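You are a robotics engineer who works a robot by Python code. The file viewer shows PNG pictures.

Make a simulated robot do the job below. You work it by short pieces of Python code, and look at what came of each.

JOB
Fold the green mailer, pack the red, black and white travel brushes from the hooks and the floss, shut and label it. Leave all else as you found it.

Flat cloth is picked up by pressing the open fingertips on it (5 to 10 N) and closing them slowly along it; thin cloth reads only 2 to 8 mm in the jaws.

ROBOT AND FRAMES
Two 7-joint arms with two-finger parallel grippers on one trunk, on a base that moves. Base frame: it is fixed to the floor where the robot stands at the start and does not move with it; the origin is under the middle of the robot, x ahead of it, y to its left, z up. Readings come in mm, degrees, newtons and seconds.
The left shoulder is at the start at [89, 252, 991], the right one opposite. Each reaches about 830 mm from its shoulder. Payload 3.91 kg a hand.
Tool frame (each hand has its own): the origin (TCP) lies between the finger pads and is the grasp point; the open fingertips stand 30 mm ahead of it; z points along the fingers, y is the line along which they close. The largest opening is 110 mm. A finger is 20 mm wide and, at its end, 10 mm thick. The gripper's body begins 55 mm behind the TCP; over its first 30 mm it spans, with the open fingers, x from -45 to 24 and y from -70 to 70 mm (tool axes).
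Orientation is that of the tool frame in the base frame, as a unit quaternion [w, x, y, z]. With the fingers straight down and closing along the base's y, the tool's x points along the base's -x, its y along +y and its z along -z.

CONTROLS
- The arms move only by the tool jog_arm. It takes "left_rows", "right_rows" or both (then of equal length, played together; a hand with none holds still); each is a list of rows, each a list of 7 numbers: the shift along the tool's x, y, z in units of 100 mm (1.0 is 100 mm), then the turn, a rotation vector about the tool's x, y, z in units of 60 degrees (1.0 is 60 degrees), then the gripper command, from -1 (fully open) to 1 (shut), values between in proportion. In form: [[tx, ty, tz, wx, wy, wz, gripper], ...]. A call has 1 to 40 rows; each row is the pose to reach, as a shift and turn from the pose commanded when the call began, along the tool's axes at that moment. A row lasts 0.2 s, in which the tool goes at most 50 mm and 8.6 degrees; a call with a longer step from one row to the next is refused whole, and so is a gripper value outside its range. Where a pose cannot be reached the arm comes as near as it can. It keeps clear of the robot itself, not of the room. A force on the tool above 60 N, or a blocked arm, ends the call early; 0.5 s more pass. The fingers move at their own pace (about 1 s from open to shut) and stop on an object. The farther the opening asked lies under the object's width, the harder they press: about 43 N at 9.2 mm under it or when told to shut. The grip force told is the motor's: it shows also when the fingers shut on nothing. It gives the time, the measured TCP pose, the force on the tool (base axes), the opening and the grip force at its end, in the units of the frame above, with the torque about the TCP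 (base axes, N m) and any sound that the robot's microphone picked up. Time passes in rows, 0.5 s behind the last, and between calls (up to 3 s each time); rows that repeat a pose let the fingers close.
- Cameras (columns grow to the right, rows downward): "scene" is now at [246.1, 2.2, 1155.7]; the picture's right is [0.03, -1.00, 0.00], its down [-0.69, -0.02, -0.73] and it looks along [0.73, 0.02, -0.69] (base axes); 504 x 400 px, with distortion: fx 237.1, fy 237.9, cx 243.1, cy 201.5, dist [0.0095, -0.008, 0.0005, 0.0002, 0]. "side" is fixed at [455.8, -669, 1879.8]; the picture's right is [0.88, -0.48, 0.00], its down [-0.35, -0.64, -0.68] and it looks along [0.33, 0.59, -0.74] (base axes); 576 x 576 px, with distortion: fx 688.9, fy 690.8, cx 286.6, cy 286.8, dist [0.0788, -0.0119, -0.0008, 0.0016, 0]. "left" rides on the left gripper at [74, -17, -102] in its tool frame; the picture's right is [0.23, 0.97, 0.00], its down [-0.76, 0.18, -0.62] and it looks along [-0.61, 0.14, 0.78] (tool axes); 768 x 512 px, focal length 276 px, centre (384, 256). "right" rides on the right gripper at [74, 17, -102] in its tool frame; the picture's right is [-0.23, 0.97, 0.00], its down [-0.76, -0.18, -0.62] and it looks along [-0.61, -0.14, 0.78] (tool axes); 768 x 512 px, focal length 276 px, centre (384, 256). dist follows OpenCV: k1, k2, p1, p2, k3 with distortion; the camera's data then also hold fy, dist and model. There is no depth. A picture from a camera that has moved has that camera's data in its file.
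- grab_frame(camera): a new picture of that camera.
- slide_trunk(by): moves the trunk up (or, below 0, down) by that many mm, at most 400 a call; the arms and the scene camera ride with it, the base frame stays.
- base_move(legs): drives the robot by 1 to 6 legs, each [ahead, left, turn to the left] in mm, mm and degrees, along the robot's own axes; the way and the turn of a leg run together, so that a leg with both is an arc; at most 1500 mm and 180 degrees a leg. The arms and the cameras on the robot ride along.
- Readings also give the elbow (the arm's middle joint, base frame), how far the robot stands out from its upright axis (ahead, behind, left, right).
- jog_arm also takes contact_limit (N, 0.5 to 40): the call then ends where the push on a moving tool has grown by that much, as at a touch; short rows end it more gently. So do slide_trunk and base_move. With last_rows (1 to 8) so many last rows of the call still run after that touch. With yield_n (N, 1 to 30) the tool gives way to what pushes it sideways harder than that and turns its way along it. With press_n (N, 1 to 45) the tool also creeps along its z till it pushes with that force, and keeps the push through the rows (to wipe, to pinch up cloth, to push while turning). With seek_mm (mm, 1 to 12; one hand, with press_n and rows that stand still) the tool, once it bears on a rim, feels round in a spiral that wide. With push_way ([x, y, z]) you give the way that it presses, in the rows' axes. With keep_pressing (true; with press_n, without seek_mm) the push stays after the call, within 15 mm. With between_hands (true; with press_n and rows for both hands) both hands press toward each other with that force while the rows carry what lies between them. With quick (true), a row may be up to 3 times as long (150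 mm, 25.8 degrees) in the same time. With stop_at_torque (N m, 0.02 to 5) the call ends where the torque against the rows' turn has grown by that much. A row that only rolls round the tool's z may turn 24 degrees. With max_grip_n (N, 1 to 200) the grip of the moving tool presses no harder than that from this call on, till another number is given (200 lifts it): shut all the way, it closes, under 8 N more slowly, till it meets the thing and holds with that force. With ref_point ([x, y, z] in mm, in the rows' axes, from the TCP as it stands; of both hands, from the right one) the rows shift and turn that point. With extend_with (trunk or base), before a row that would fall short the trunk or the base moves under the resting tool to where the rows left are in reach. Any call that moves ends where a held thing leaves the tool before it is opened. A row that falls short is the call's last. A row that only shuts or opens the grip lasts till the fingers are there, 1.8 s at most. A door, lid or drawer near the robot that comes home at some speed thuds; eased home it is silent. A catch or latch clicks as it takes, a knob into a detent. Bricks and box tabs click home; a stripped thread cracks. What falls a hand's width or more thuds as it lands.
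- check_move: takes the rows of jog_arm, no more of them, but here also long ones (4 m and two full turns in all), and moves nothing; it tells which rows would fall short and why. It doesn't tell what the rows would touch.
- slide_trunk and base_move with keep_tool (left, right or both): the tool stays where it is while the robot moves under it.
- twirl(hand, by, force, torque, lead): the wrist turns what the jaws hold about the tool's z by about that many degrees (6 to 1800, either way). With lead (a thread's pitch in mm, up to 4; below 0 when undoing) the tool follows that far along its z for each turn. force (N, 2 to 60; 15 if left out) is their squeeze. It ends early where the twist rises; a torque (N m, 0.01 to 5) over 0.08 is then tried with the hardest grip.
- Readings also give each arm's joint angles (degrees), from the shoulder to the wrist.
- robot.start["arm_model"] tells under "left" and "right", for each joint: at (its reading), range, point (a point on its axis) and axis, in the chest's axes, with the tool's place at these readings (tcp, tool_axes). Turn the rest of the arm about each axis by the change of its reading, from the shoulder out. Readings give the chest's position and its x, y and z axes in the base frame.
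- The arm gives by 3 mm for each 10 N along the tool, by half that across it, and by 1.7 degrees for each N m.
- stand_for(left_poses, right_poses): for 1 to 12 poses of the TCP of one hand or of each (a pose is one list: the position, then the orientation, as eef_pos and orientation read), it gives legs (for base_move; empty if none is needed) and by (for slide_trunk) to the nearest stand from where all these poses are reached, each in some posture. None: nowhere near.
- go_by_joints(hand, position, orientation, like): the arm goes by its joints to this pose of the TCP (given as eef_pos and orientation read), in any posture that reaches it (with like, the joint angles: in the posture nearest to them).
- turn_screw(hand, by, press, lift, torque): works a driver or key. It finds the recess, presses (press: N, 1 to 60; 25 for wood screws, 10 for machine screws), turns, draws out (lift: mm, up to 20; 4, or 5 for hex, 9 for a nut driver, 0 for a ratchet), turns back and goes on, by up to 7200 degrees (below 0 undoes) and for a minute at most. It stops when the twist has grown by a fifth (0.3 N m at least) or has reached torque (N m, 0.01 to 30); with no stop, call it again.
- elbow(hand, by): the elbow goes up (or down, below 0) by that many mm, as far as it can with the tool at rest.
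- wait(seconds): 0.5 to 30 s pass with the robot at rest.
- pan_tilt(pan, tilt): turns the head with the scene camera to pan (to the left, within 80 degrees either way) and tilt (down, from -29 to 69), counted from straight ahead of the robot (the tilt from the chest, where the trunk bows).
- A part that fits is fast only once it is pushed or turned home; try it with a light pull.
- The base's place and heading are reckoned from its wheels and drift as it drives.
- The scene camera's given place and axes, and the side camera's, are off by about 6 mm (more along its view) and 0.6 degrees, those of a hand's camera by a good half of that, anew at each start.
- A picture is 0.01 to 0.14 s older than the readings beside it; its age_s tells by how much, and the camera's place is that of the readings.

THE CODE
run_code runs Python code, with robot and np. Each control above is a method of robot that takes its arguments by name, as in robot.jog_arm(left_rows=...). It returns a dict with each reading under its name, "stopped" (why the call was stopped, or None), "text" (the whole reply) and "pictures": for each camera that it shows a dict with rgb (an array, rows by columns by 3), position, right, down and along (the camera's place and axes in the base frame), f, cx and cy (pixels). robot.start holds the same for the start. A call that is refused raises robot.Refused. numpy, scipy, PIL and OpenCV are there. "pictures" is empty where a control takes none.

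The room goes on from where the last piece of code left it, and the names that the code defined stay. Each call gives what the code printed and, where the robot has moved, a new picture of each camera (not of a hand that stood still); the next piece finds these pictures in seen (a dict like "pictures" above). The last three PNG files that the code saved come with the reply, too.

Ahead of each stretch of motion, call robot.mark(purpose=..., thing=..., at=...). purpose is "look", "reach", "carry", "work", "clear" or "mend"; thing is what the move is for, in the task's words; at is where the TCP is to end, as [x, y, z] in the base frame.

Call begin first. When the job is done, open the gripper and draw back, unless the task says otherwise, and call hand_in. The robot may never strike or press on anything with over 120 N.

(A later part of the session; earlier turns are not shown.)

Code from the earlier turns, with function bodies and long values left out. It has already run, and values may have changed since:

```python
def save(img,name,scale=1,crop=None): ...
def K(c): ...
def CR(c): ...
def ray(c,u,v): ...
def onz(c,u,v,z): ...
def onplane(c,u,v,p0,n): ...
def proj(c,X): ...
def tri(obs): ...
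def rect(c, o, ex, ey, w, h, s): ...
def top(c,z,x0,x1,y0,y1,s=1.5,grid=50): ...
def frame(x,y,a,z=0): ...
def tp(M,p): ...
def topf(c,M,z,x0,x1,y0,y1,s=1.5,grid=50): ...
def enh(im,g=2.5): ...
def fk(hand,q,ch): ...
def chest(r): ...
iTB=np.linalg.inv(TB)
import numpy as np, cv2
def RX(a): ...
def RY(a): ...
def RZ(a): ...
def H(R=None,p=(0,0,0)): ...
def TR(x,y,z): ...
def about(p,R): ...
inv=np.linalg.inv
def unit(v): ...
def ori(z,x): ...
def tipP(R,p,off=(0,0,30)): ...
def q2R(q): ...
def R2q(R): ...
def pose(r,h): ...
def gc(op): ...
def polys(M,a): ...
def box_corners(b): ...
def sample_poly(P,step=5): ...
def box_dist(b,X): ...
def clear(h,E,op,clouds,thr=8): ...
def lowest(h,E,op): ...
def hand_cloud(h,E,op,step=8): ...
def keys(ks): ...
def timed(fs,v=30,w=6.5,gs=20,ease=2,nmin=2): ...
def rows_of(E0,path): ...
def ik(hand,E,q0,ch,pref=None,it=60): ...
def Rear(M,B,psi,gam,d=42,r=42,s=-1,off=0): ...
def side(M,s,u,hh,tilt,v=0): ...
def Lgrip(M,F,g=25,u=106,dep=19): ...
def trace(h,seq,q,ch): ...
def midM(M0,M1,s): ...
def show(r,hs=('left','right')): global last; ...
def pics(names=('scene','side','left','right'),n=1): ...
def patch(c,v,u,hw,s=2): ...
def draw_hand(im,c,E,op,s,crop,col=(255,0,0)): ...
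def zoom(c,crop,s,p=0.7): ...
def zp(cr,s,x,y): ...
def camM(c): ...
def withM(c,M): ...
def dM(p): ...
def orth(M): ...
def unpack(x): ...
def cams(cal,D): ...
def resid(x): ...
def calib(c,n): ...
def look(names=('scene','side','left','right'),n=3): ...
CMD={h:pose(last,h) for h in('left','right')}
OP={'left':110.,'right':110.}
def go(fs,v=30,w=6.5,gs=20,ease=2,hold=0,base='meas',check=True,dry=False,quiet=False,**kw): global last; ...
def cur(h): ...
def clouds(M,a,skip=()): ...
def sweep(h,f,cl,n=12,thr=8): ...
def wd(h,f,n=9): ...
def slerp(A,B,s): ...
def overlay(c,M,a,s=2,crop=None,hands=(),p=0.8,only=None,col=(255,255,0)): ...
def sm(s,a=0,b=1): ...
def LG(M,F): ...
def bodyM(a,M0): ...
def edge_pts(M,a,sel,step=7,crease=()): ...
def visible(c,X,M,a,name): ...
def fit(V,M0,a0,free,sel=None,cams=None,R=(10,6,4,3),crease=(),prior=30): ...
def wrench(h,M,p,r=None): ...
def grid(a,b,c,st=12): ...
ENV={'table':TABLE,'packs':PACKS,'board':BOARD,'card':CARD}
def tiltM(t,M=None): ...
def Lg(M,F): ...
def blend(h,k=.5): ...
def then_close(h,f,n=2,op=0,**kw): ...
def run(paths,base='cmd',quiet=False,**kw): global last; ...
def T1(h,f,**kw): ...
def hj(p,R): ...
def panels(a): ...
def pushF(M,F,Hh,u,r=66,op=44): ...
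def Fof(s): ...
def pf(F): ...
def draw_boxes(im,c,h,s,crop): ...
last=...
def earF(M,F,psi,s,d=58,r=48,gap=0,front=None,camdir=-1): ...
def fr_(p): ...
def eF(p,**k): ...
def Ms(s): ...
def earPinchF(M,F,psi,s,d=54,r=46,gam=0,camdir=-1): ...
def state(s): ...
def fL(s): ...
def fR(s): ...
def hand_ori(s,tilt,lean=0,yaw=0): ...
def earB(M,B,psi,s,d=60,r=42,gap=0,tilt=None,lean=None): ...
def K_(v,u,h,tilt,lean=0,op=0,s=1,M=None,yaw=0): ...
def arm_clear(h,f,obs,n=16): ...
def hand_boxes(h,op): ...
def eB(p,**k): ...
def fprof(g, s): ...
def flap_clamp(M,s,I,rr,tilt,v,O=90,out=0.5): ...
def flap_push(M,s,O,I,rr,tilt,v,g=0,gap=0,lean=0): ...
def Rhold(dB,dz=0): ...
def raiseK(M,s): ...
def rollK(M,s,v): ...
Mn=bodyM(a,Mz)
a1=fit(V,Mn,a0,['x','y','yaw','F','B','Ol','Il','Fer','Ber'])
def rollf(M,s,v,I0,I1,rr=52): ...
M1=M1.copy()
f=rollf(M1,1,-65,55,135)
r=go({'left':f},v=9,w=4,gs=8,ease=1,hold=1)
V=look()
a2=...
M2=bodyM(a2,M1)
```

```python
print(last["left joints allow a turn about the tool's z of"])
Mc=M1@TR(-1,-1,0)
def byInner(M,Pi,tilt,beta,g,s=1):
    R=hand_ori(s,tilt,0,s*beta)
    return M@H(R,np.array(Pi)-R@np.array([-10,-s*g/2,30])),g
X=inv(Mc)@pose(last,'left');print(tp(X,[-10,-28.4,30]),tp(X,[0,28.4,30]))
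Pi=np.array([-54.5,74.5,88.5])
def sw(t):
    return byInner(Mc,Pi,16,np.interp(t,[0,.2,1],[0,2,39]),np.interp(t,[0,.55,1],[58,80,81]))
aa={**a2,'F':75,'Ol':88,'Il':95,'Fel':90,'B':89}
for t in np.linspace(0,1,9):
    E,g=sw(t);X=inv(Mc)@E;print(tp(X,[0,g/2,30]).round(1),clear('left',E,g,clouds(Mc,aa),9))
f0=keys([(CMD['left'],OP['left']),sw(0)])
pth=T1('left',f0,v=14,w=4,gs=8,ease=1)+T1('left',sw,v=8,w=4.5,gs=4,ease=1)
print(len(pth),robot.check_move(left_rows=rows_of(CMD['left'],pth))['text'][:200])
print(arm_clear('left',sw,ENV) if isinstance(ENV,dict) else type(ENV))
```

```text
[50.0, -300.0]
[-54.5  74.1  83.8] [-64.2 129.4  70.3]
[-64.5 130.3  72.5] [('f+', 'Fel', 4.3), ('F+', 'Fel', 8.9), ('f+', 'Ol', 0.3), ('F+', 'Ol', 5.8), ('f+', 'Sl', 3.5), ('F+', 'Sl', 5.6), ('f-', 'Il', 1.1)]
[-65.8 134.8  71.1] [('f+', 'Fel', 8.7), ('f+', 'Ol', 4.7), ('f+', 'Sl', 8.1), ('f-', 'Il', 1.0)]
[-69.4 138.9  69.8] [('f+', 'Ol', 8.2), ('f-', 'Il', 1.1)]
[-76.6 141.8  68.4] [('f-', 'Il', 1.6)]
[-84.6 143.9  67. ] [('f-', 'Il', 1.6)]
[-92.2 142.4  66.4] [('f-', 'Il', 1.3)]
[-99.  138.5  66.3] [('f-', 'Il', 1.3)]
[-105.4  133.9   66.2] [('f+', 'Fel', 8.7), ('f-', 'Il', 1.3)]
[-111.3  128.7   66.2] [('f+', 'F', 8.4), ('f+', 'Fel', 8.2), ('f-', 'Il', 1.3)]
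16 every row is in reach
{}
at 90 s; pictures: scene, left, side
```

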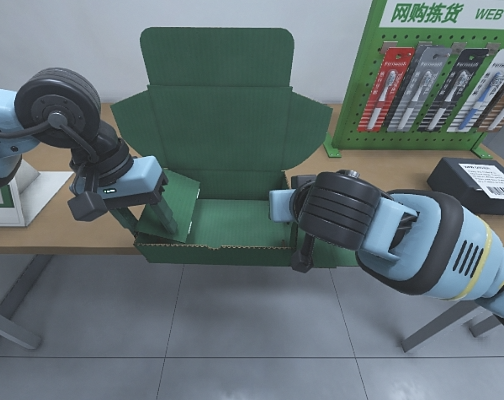

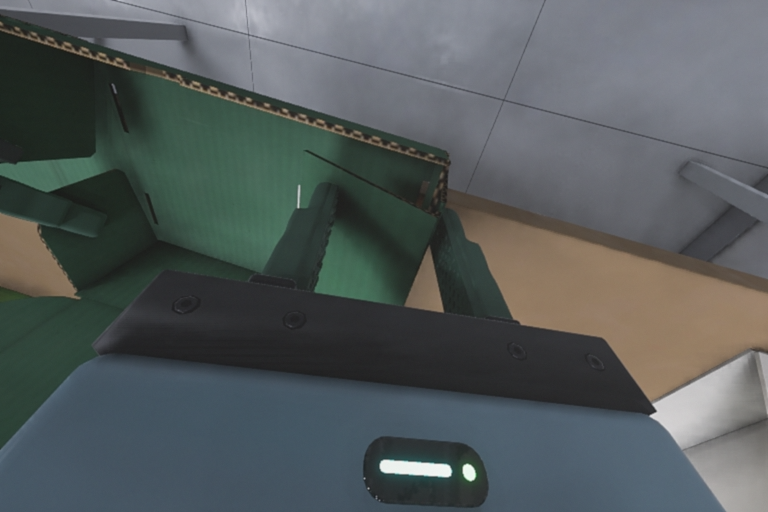

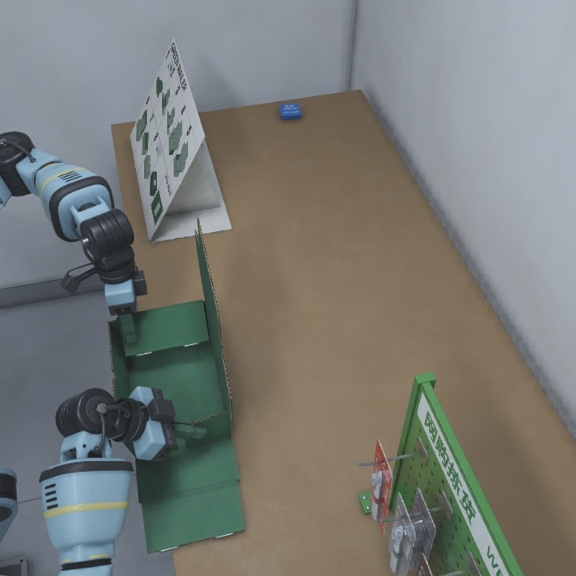

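```python
Vold=V;V=look()
print(np.array(V['left']['position'])-np.array(Vold['left']['position']),np.array(V['right']['position'])-np.array(Vold['right']['position']))
g_=robot.grab_frame(camera='left');print(g_.keys());print(g_['text'][:600])
a3=fit(V,M1,{**a2,'Il':106,'F':80},['x','y','z','yaw','F','B','Ol','Il','tilt','roll'])
save(overlay(V['left'],bodyM(a3,M1),a3,2,only=('F','Il','Ol','Sl','base')),'a.png')
save(zoom(V['left'],(380,120,500,240),9,p=.55),'b.png')
save(zoom(V['scene'],(90,130,330,290),6),'c.png')
```

```text
[ 0.8  1.4 -7.9] [ 0.4 -0.3 -0.9]
dict_keys(['stopped', 'text', 'taken', 'pictures'])
taken
{'x': '-1.7±0.2', 'y': '-0.1±0.3', 'z': '0.6±0.2', 'yaw': '0.3±0.1', 'F': '79.8±0.3', 'B': '89.1±0.1', 'Ol': '86.0±0.4', 'Il': '117.0±0.8', 'tilt': '0.7±0.1', 'roll': '-0.0±0.1'} {'scene': 151, 'side': 247, 'left': 88, 'right': 32} inl 0.85
at 90 s; pictures: a.png, b.png, c.png
```

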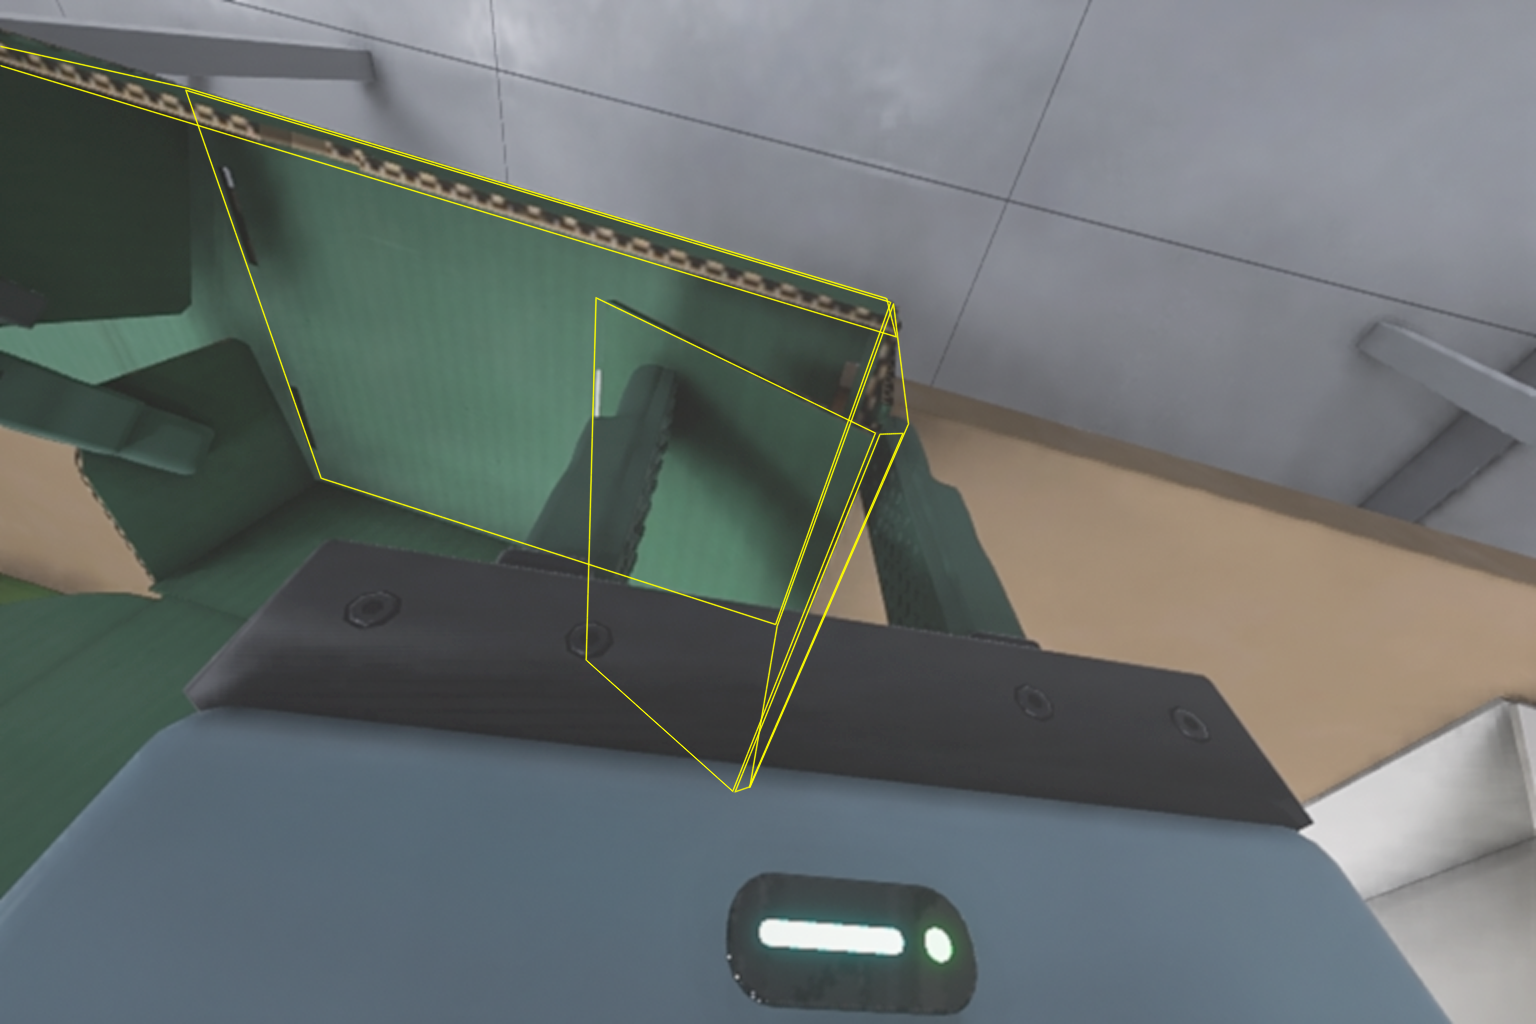

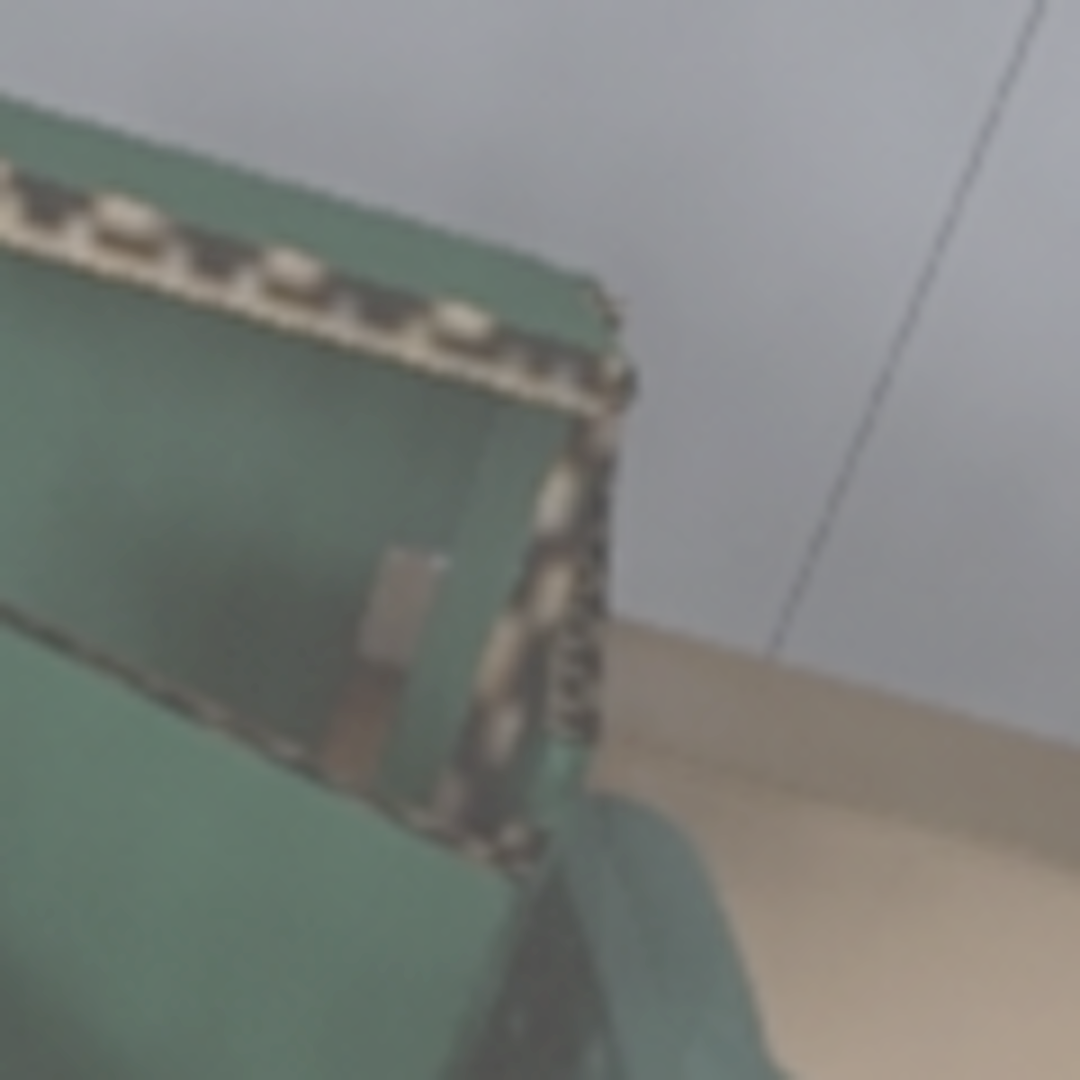

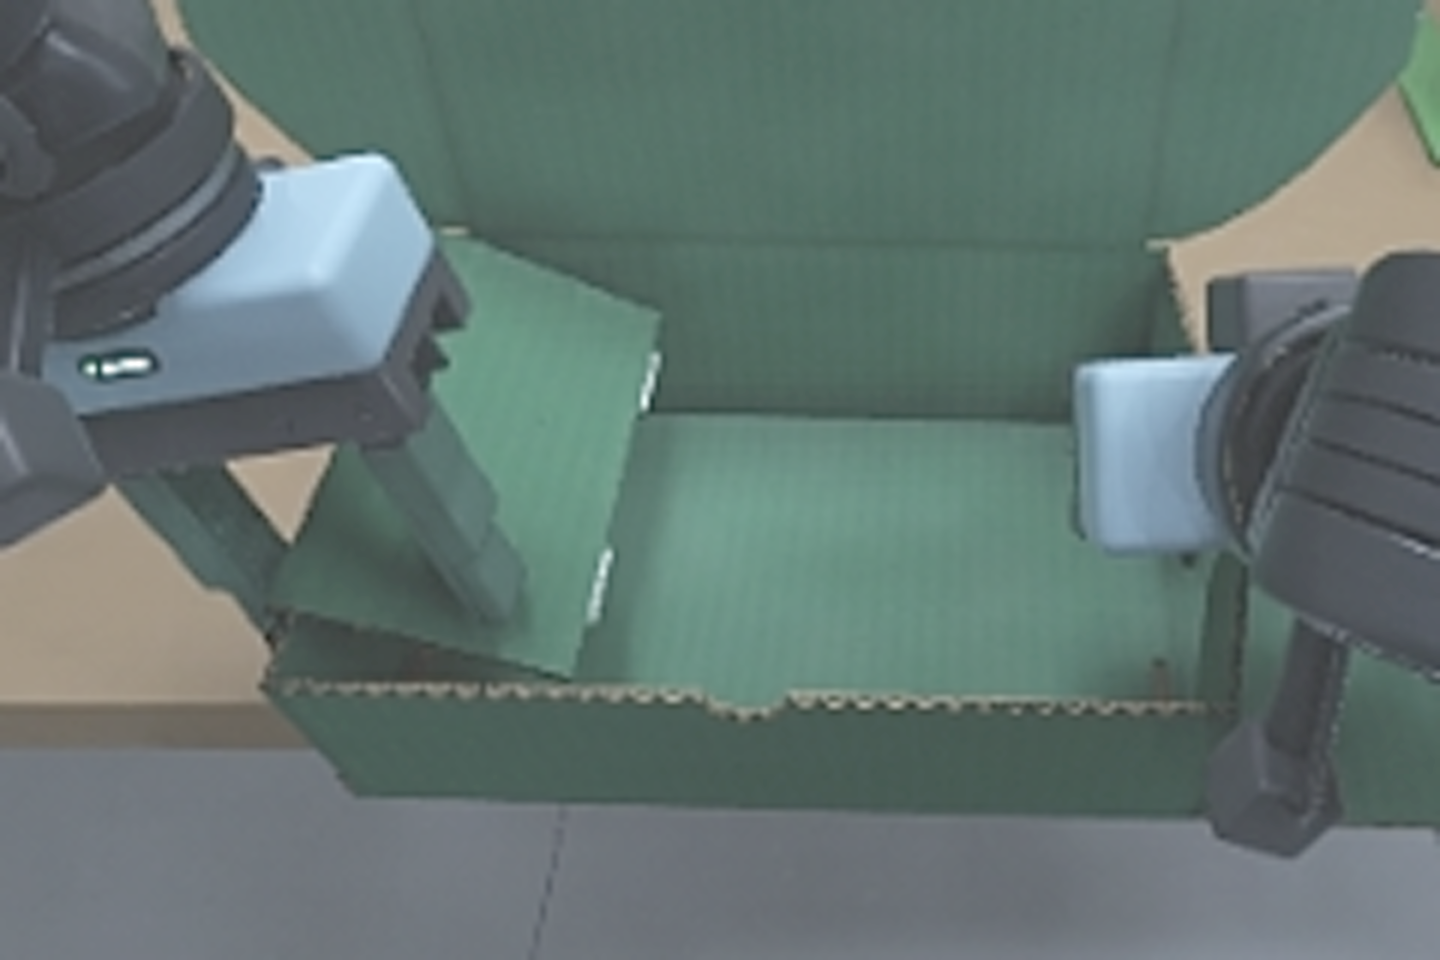

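```python
r=robot.wait(seconds=1.0);show(r)
X=inv(Mc)@pose(last,'left');g=last['left_finger_gap'];print(tp(X,[-10,-g/2,30]),tp(X,[0,g/2,30]), wrench('left',Mc,[-65,127.7,85]))
X=inv(Mc)@CMD['left'];g=OP['left'];print(g,tp(X,[-10,-g/2,30]),tp(X,[0,g/2,30]))
```

```text
time: 90.7
   left_eef_pos: [600.9, 207.8, 869.9]
   left_orientation: [-0.006, 0.138, 0.985, -0.104]
   left_wrist_force: [2.9, -1.4, 21.6]
   left_mean force: [2.2, -2.97, 24.48]
   left_torque: [-0.13, -0.05, 0.02]
   left_finger_gap: 50.0
   left_finger_force: 13.5
   right_eef_pos: [610.6, -49.0, 849.5]
   right_orientation: [0.42, 0.071, 0.904, -0.032]
   right_wrist_force: [-1.8, -0.3, 5.6]
   right_mean force: [-1.24, 0.9, 6.13]
   right_torque: [0.07, 0.06, 0.09]
   right_finger_gap: 1.9
   right_finger_force: 42.4
[-53.8  81.8  65. ] [-63.6 130.8  54.6] ([2.93, -2.28, 24.48], [-0.475, -0.09, 0.063])
47.658614089524946 [-54.   83.8  52.2] [-64.  130.5  42.8]
at 91 s; pictures: scene, left, side
```

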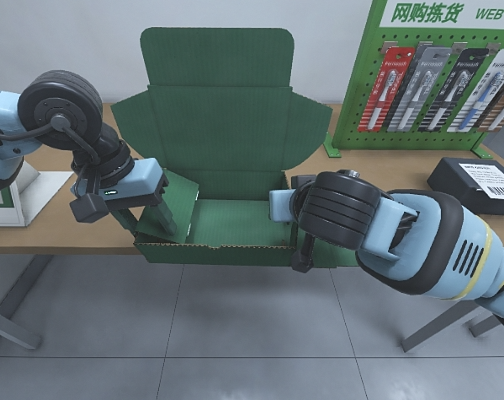

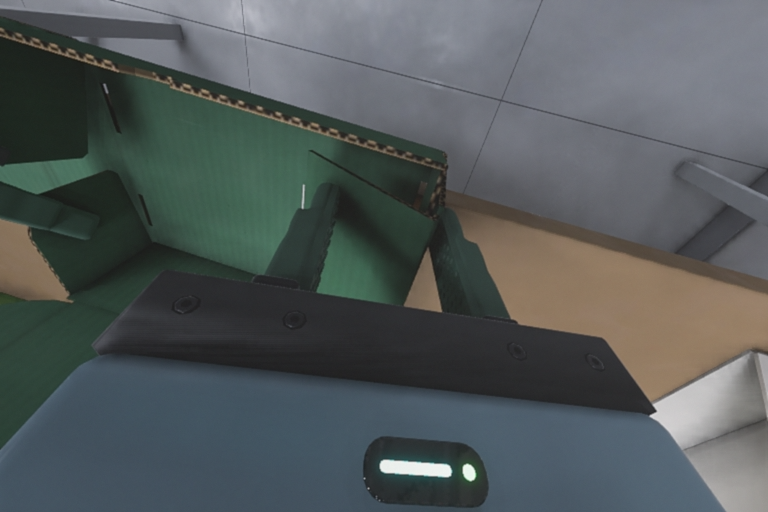

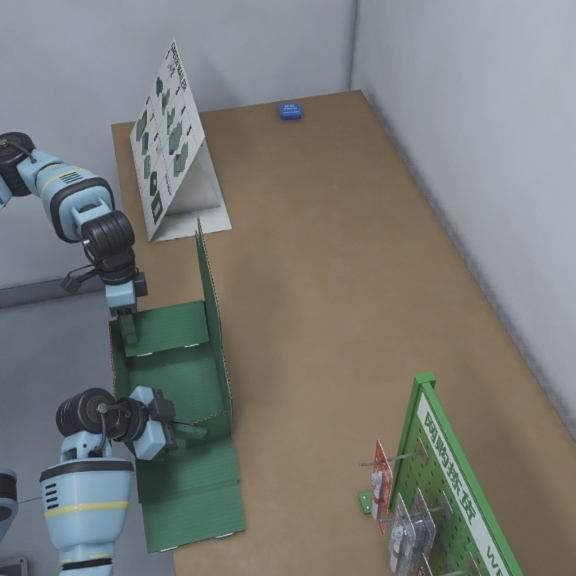

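```python
V=look()
a3=fit(V,M1,{**a3,'Il':123,'F':81.5},['x','y','yaw','F','B','Ol','Il'])
f=rollf(M1,1,-65,135,160)
pth=[f(t) for t in np.linspace(0,1,14)[1:]]+[f(1)]*2
robot.mark(purpose='work',thing='left side wall of the mailer',at=f(1)[0][:3,3].tolist())
r=run({'left':pth});show(r,('right',))
X=inv(Mc)@pose(last,'left');g=last['left_finger_gap'];print(tp(X,[-10,-g/2,30]),tp(X,[0,g/2,30]), wrench('left',Mc,[-65,127.7,85]))
V=look()
a3=fit(V,M1,{**a3,'Il':152,'F':83,'z':0,'tilt':0},['x','y','yaw','F','B','Ol','Il'])
save(overlay(V['left'],bodyM(a3,M1),a3,2,only=('F','Il','Ol','base')),'a.png')
save(zoom(V['scene'],(90,130,330,290),6),'c.png')
```

```text
{'x': '-1.5±0.2', 'y': '0.2±0.2', 'yaw': '0.3±0.1', 'F': '81.1±0.3', 'B': '88.8±0.1', 'Ol': '85.7±0.6', 'Il': '130.4±0.8'} {'scene': 150, 'side': 239, 'left': 72, 'right': 26} inl 0.82
left 15 rows; off target (tool) [ 0.5 -1.9 -6.9] [-0.2 -0.5 -0. ] q [ 137.   42.  -94.  109.  -80.   86. -114.]
   time: 96.0
   left_eef_pos: [602.0, 212.6, 854.5]
   left_orientation: [-0.001, 0.137, 0.99, -0.041]
   left_wrist_force: [-0.1, -1.0, 13.7]
   left_mean force: [-0.65, -0.92, 14.93]
   left_torque: [0.18, -0.02, 0.01]
   left_finger_gap: 32.8
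   left_finger_force: 16.8
   time: 96.0
   right_eef_pos: [613.7, -48.1, 847.7]
   right_orientation: [0.418, 0.069, 0.905, -0.031]
   right_wrist_force: [-0.6, 1.1, 4.3]
   right_mean force: [-0.1, 0.85, 4.37]
   right_torque: [0.1, 0.13, 0.13]
   right_finger_gap: 1.9
   right_finger_force: 42.4
[-54.2  98.6  45.2] [-64.2 131.3  42.5] ([-0.37, -1.07, 14.93], [0.013, 0.026, 0.006])
{'x': '-1.1±0.3', 'y': '1.7±0.2', 'yaw': '0.0±0.1', 'F': '81.5±0.3', 'B': '89.4±0.1', 'Ol': '84.4±0.5', 'Il': '151.2±0.7'} {'scene': 141, 'side': 236, 'left': 40, 'right': 11} inl 0.85
at 97 s; pictures: scene, left, side, a.png, c.png
```

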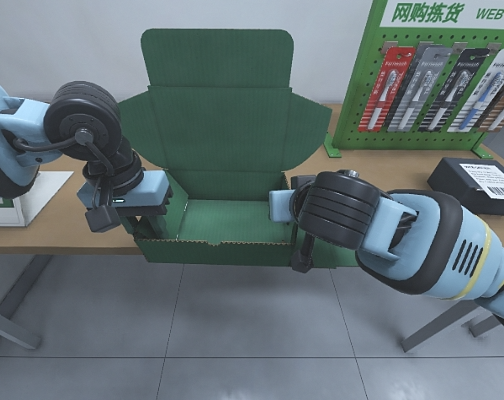

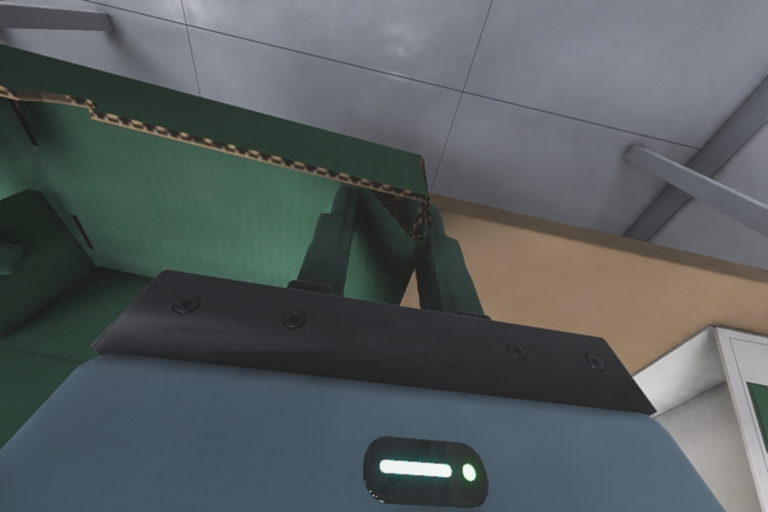

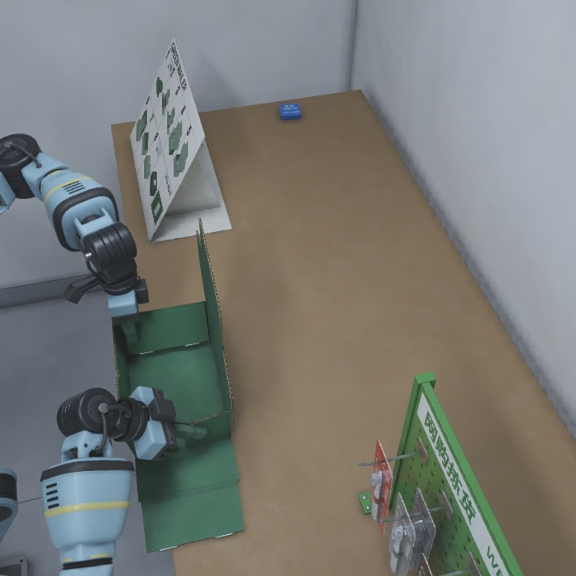

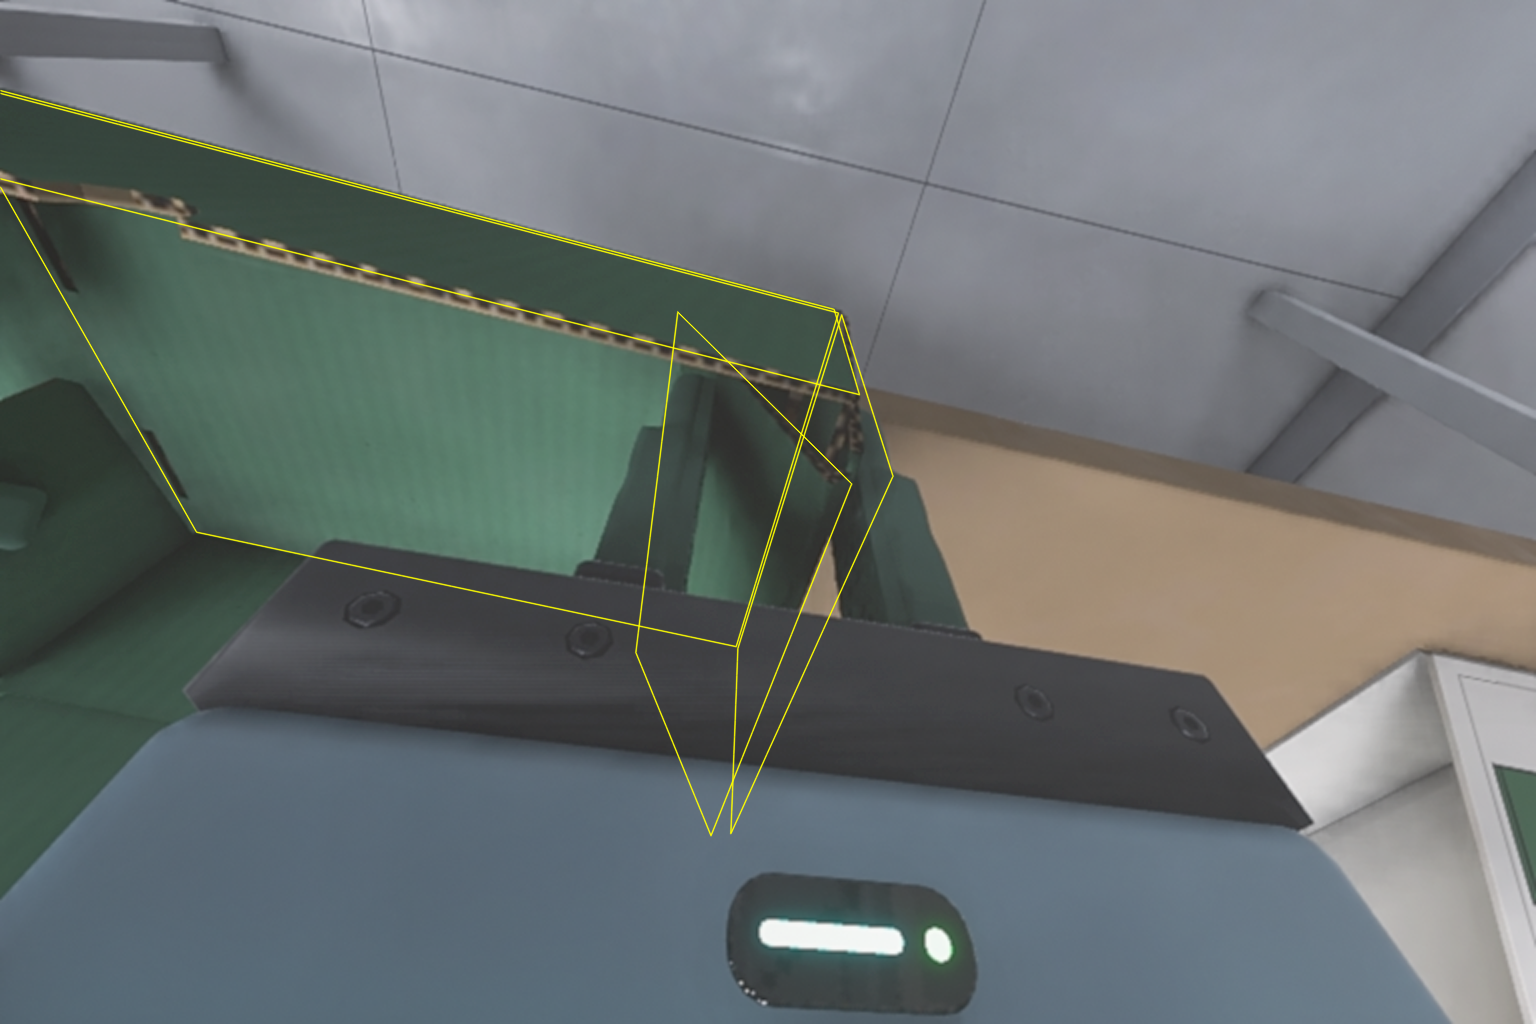

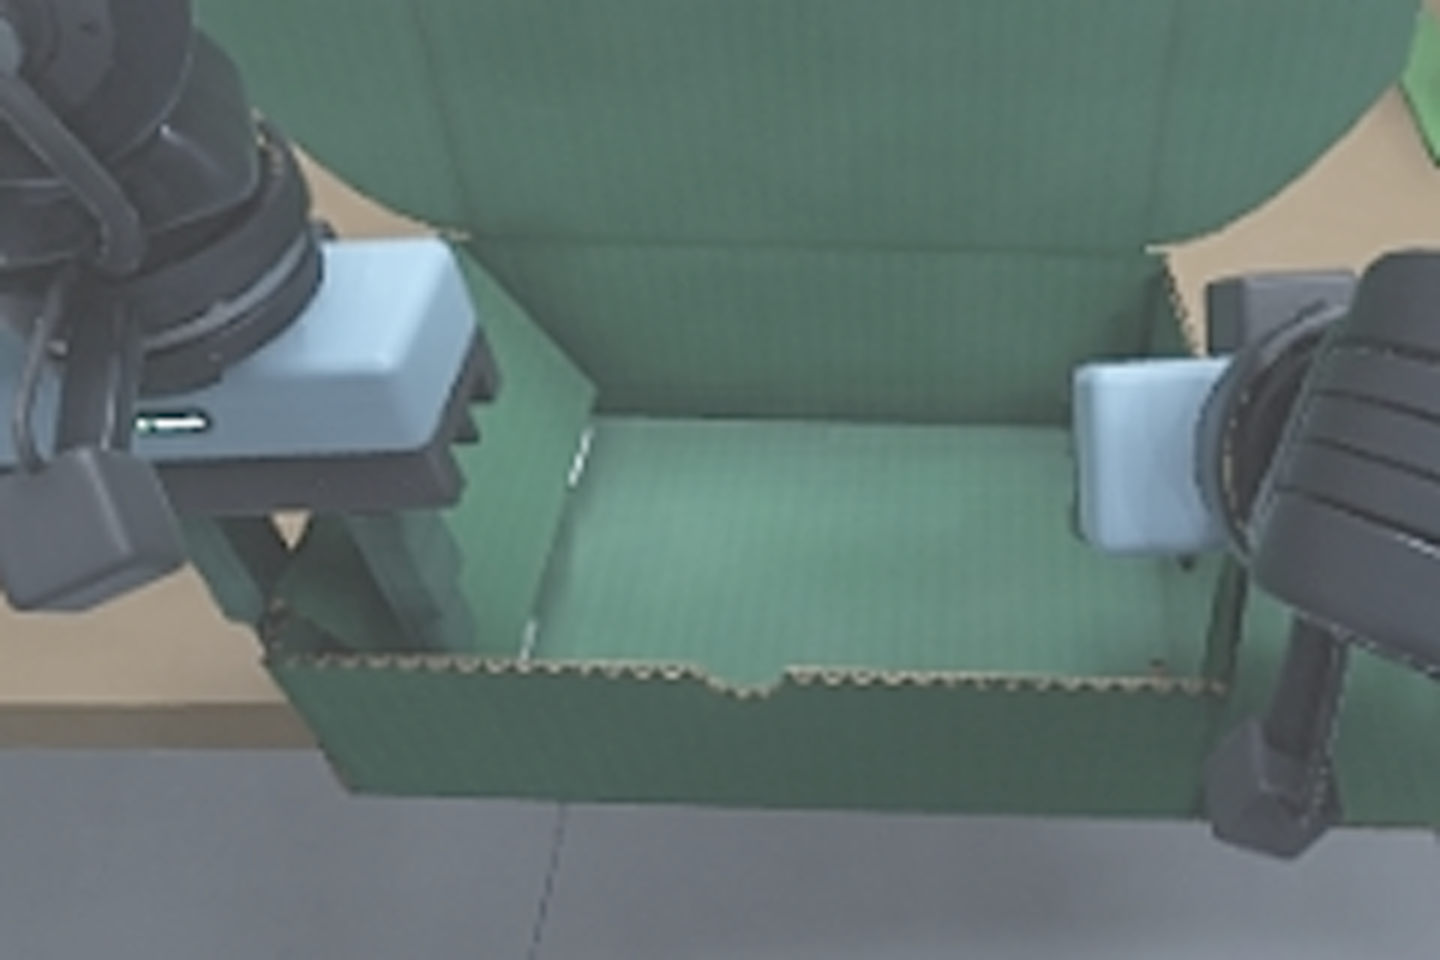

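```python
M2=M1@TR(0,1.0,0)
fa=rollf(M1,1,-65,160,179);fb=rollf(M2,1,-65,160,179)
pth=[(midM(fa(t)[0],fb(t)[0]) if t<.5 else fb(t)[0],fa(t)[1]) for t in np.linspace(0,1,10)[1:]]
E=M2@tipP(hand_ori(1,0),[-65,124.7,33])
pth+=[(E,6),(E,0),(E,0),(E,0)]
robot.mark(purpose='work',thing='left side wall of the mailer',at=E[:3,3].tolist())
r=run({'left':pth});show(r,('right',))
X=inv(M2)@pose(last,'left');g=last['left_finger_gap'];print(tp(X,[-10,-g/2,30]),tp(X,[0,g/2,30]), wrench('left',M2,[-65,127.7,85]))
V=look()
a3=fit(V,M1,{**a3,'Il':179,'Ol':90,'F':84,'z':0,'tilt':0},['x','y','yaw','F','B','Ol'])
save(overlay(V['left'],bodyM(a3,M1),a3,2,only=('F','Il','Ol','base')),'a.png')
save(zoom(V['side'],(60,250,330,480),5),'b.png')
save(zoom(V['scene'],(90,130,330,290),6),'c.png')
```

```text
Traceback (most recent call last):
  File "code65", line 3, in <module>
    pth=[(midM(fa(t)[0],fb(t)[0]) if t<.5 else fb(t)[0],fa(t)[1]) for t in np.linspace(0,1,10)[1:]]
          ~~~~^^^^^^^^^^^^^^^^^^^
TypeError: midM() missing 1 required positional argument: 's'
at 97 s; pictures: none, as the robot has not moved
```

```python
pth=[rollf(M1@TR(0,min(1,2*t),0),1,-65,160,179)(t) for t in np.linspace(0,1,10)[1:]]
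E=M2@tipP(hand_ori(1,0),[-65,124.7,33]);print(inv(M2)@pth[-1][0],pth[-1][1],inv(M2)@E)
pth+=[(E,6),(E,0),(E,0),(E,0)]
robot.mark(purpose='work',thing='left side wall of the mailer',at=E[:3,3].tolist())
r=run({'left':pth});show(r,('right',))
X=inv(M2)@pose(last,'left');g=last['left_finger_gap'];print(tp(X,[-10,-g/2,30]),tp(X,[0,g/2,30]), wrench('left',M2,[-65,127.7,85]))
V=look()
a3=fit(V,M1,{**a3,'Il':179,'Ol':90,'F':84,'z':0,'tilt':0},['x','y','yaw','F','B','Ol'])
save(overlay(V['left'],bodyM(a3,M1),a3,2,only=('F','Il','Ol','base')),'a.png')
save(zoom(V['side'],(60,250,330,480),5),'b.png')
save(zoom(V['scene'],(90,130,330,290),6),'c.png')
```

```text
[[ -1.    0.    0.  -65. ]
 [  0.    1.   -0.  123.5]
 [  0.   -0.   -1.   63.1]
 [  0.    0.    0.    1. ]] 12.00694637198346 [[ -1.    0.    0.  -65. ]
 [  0.    1.   -0.  124.7]
 [  0.   -0.   -1.   63. ]
 [  0.    0.    0.    1. ]]
left 13 rows; off target (tool) [-0.9 -1.5 -2.7] [-0.2 -0.2 -0.1] q [ 137.   41.  -96.  109.  -82.   88. -114.]
   time: 99.6
   left_eef_pos: [605.4, 219.7, 846.5]
   left_orientation: [0.002, 0.137, 0.991, 0.001]
   left_wrist_force: [0.3, -0.1, 6.9]
   left_mean force: [-0.06, -0.36, 7.52]
   left_torque: [0.18, -0.13, 0.04]
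   left_finger_gap: 8.0
   left_finger_force: 41.9
   time: 99.6
   right_eef_pos: [612.0, -50.4, 846.9]
   right_orientation: [0.417, 0.071, 0.905, -0.032]
   right_wrist_force: [-0.6, 0.8, 3.1]
   right_mean force: [-0.12, 0.6, 2.61]
   right_torque: [0.13, 0.12, 0.03]
   right_finger_gap: 1.9
   right_finger_force: 43.3
[-54.  119.3  35.7] [-64.  127.3  35.7] ([0.04, -0.37, 7.52], [0.167, -0.083, 0.04])
{'x': '-0.6±0.3', 'y': '0.5±0.2', 'yaw': '0.1±0.1', 'F': '83.6±0.3', 'B': '89.4±0.1', 'Ol': '72.5±1.4'} {'scene': 119, 'side': 229, 'left': 24, 'right': 12} inl 0.85
at 100 s; pictures: scene, left, side, a.png, b.png, c.png
```

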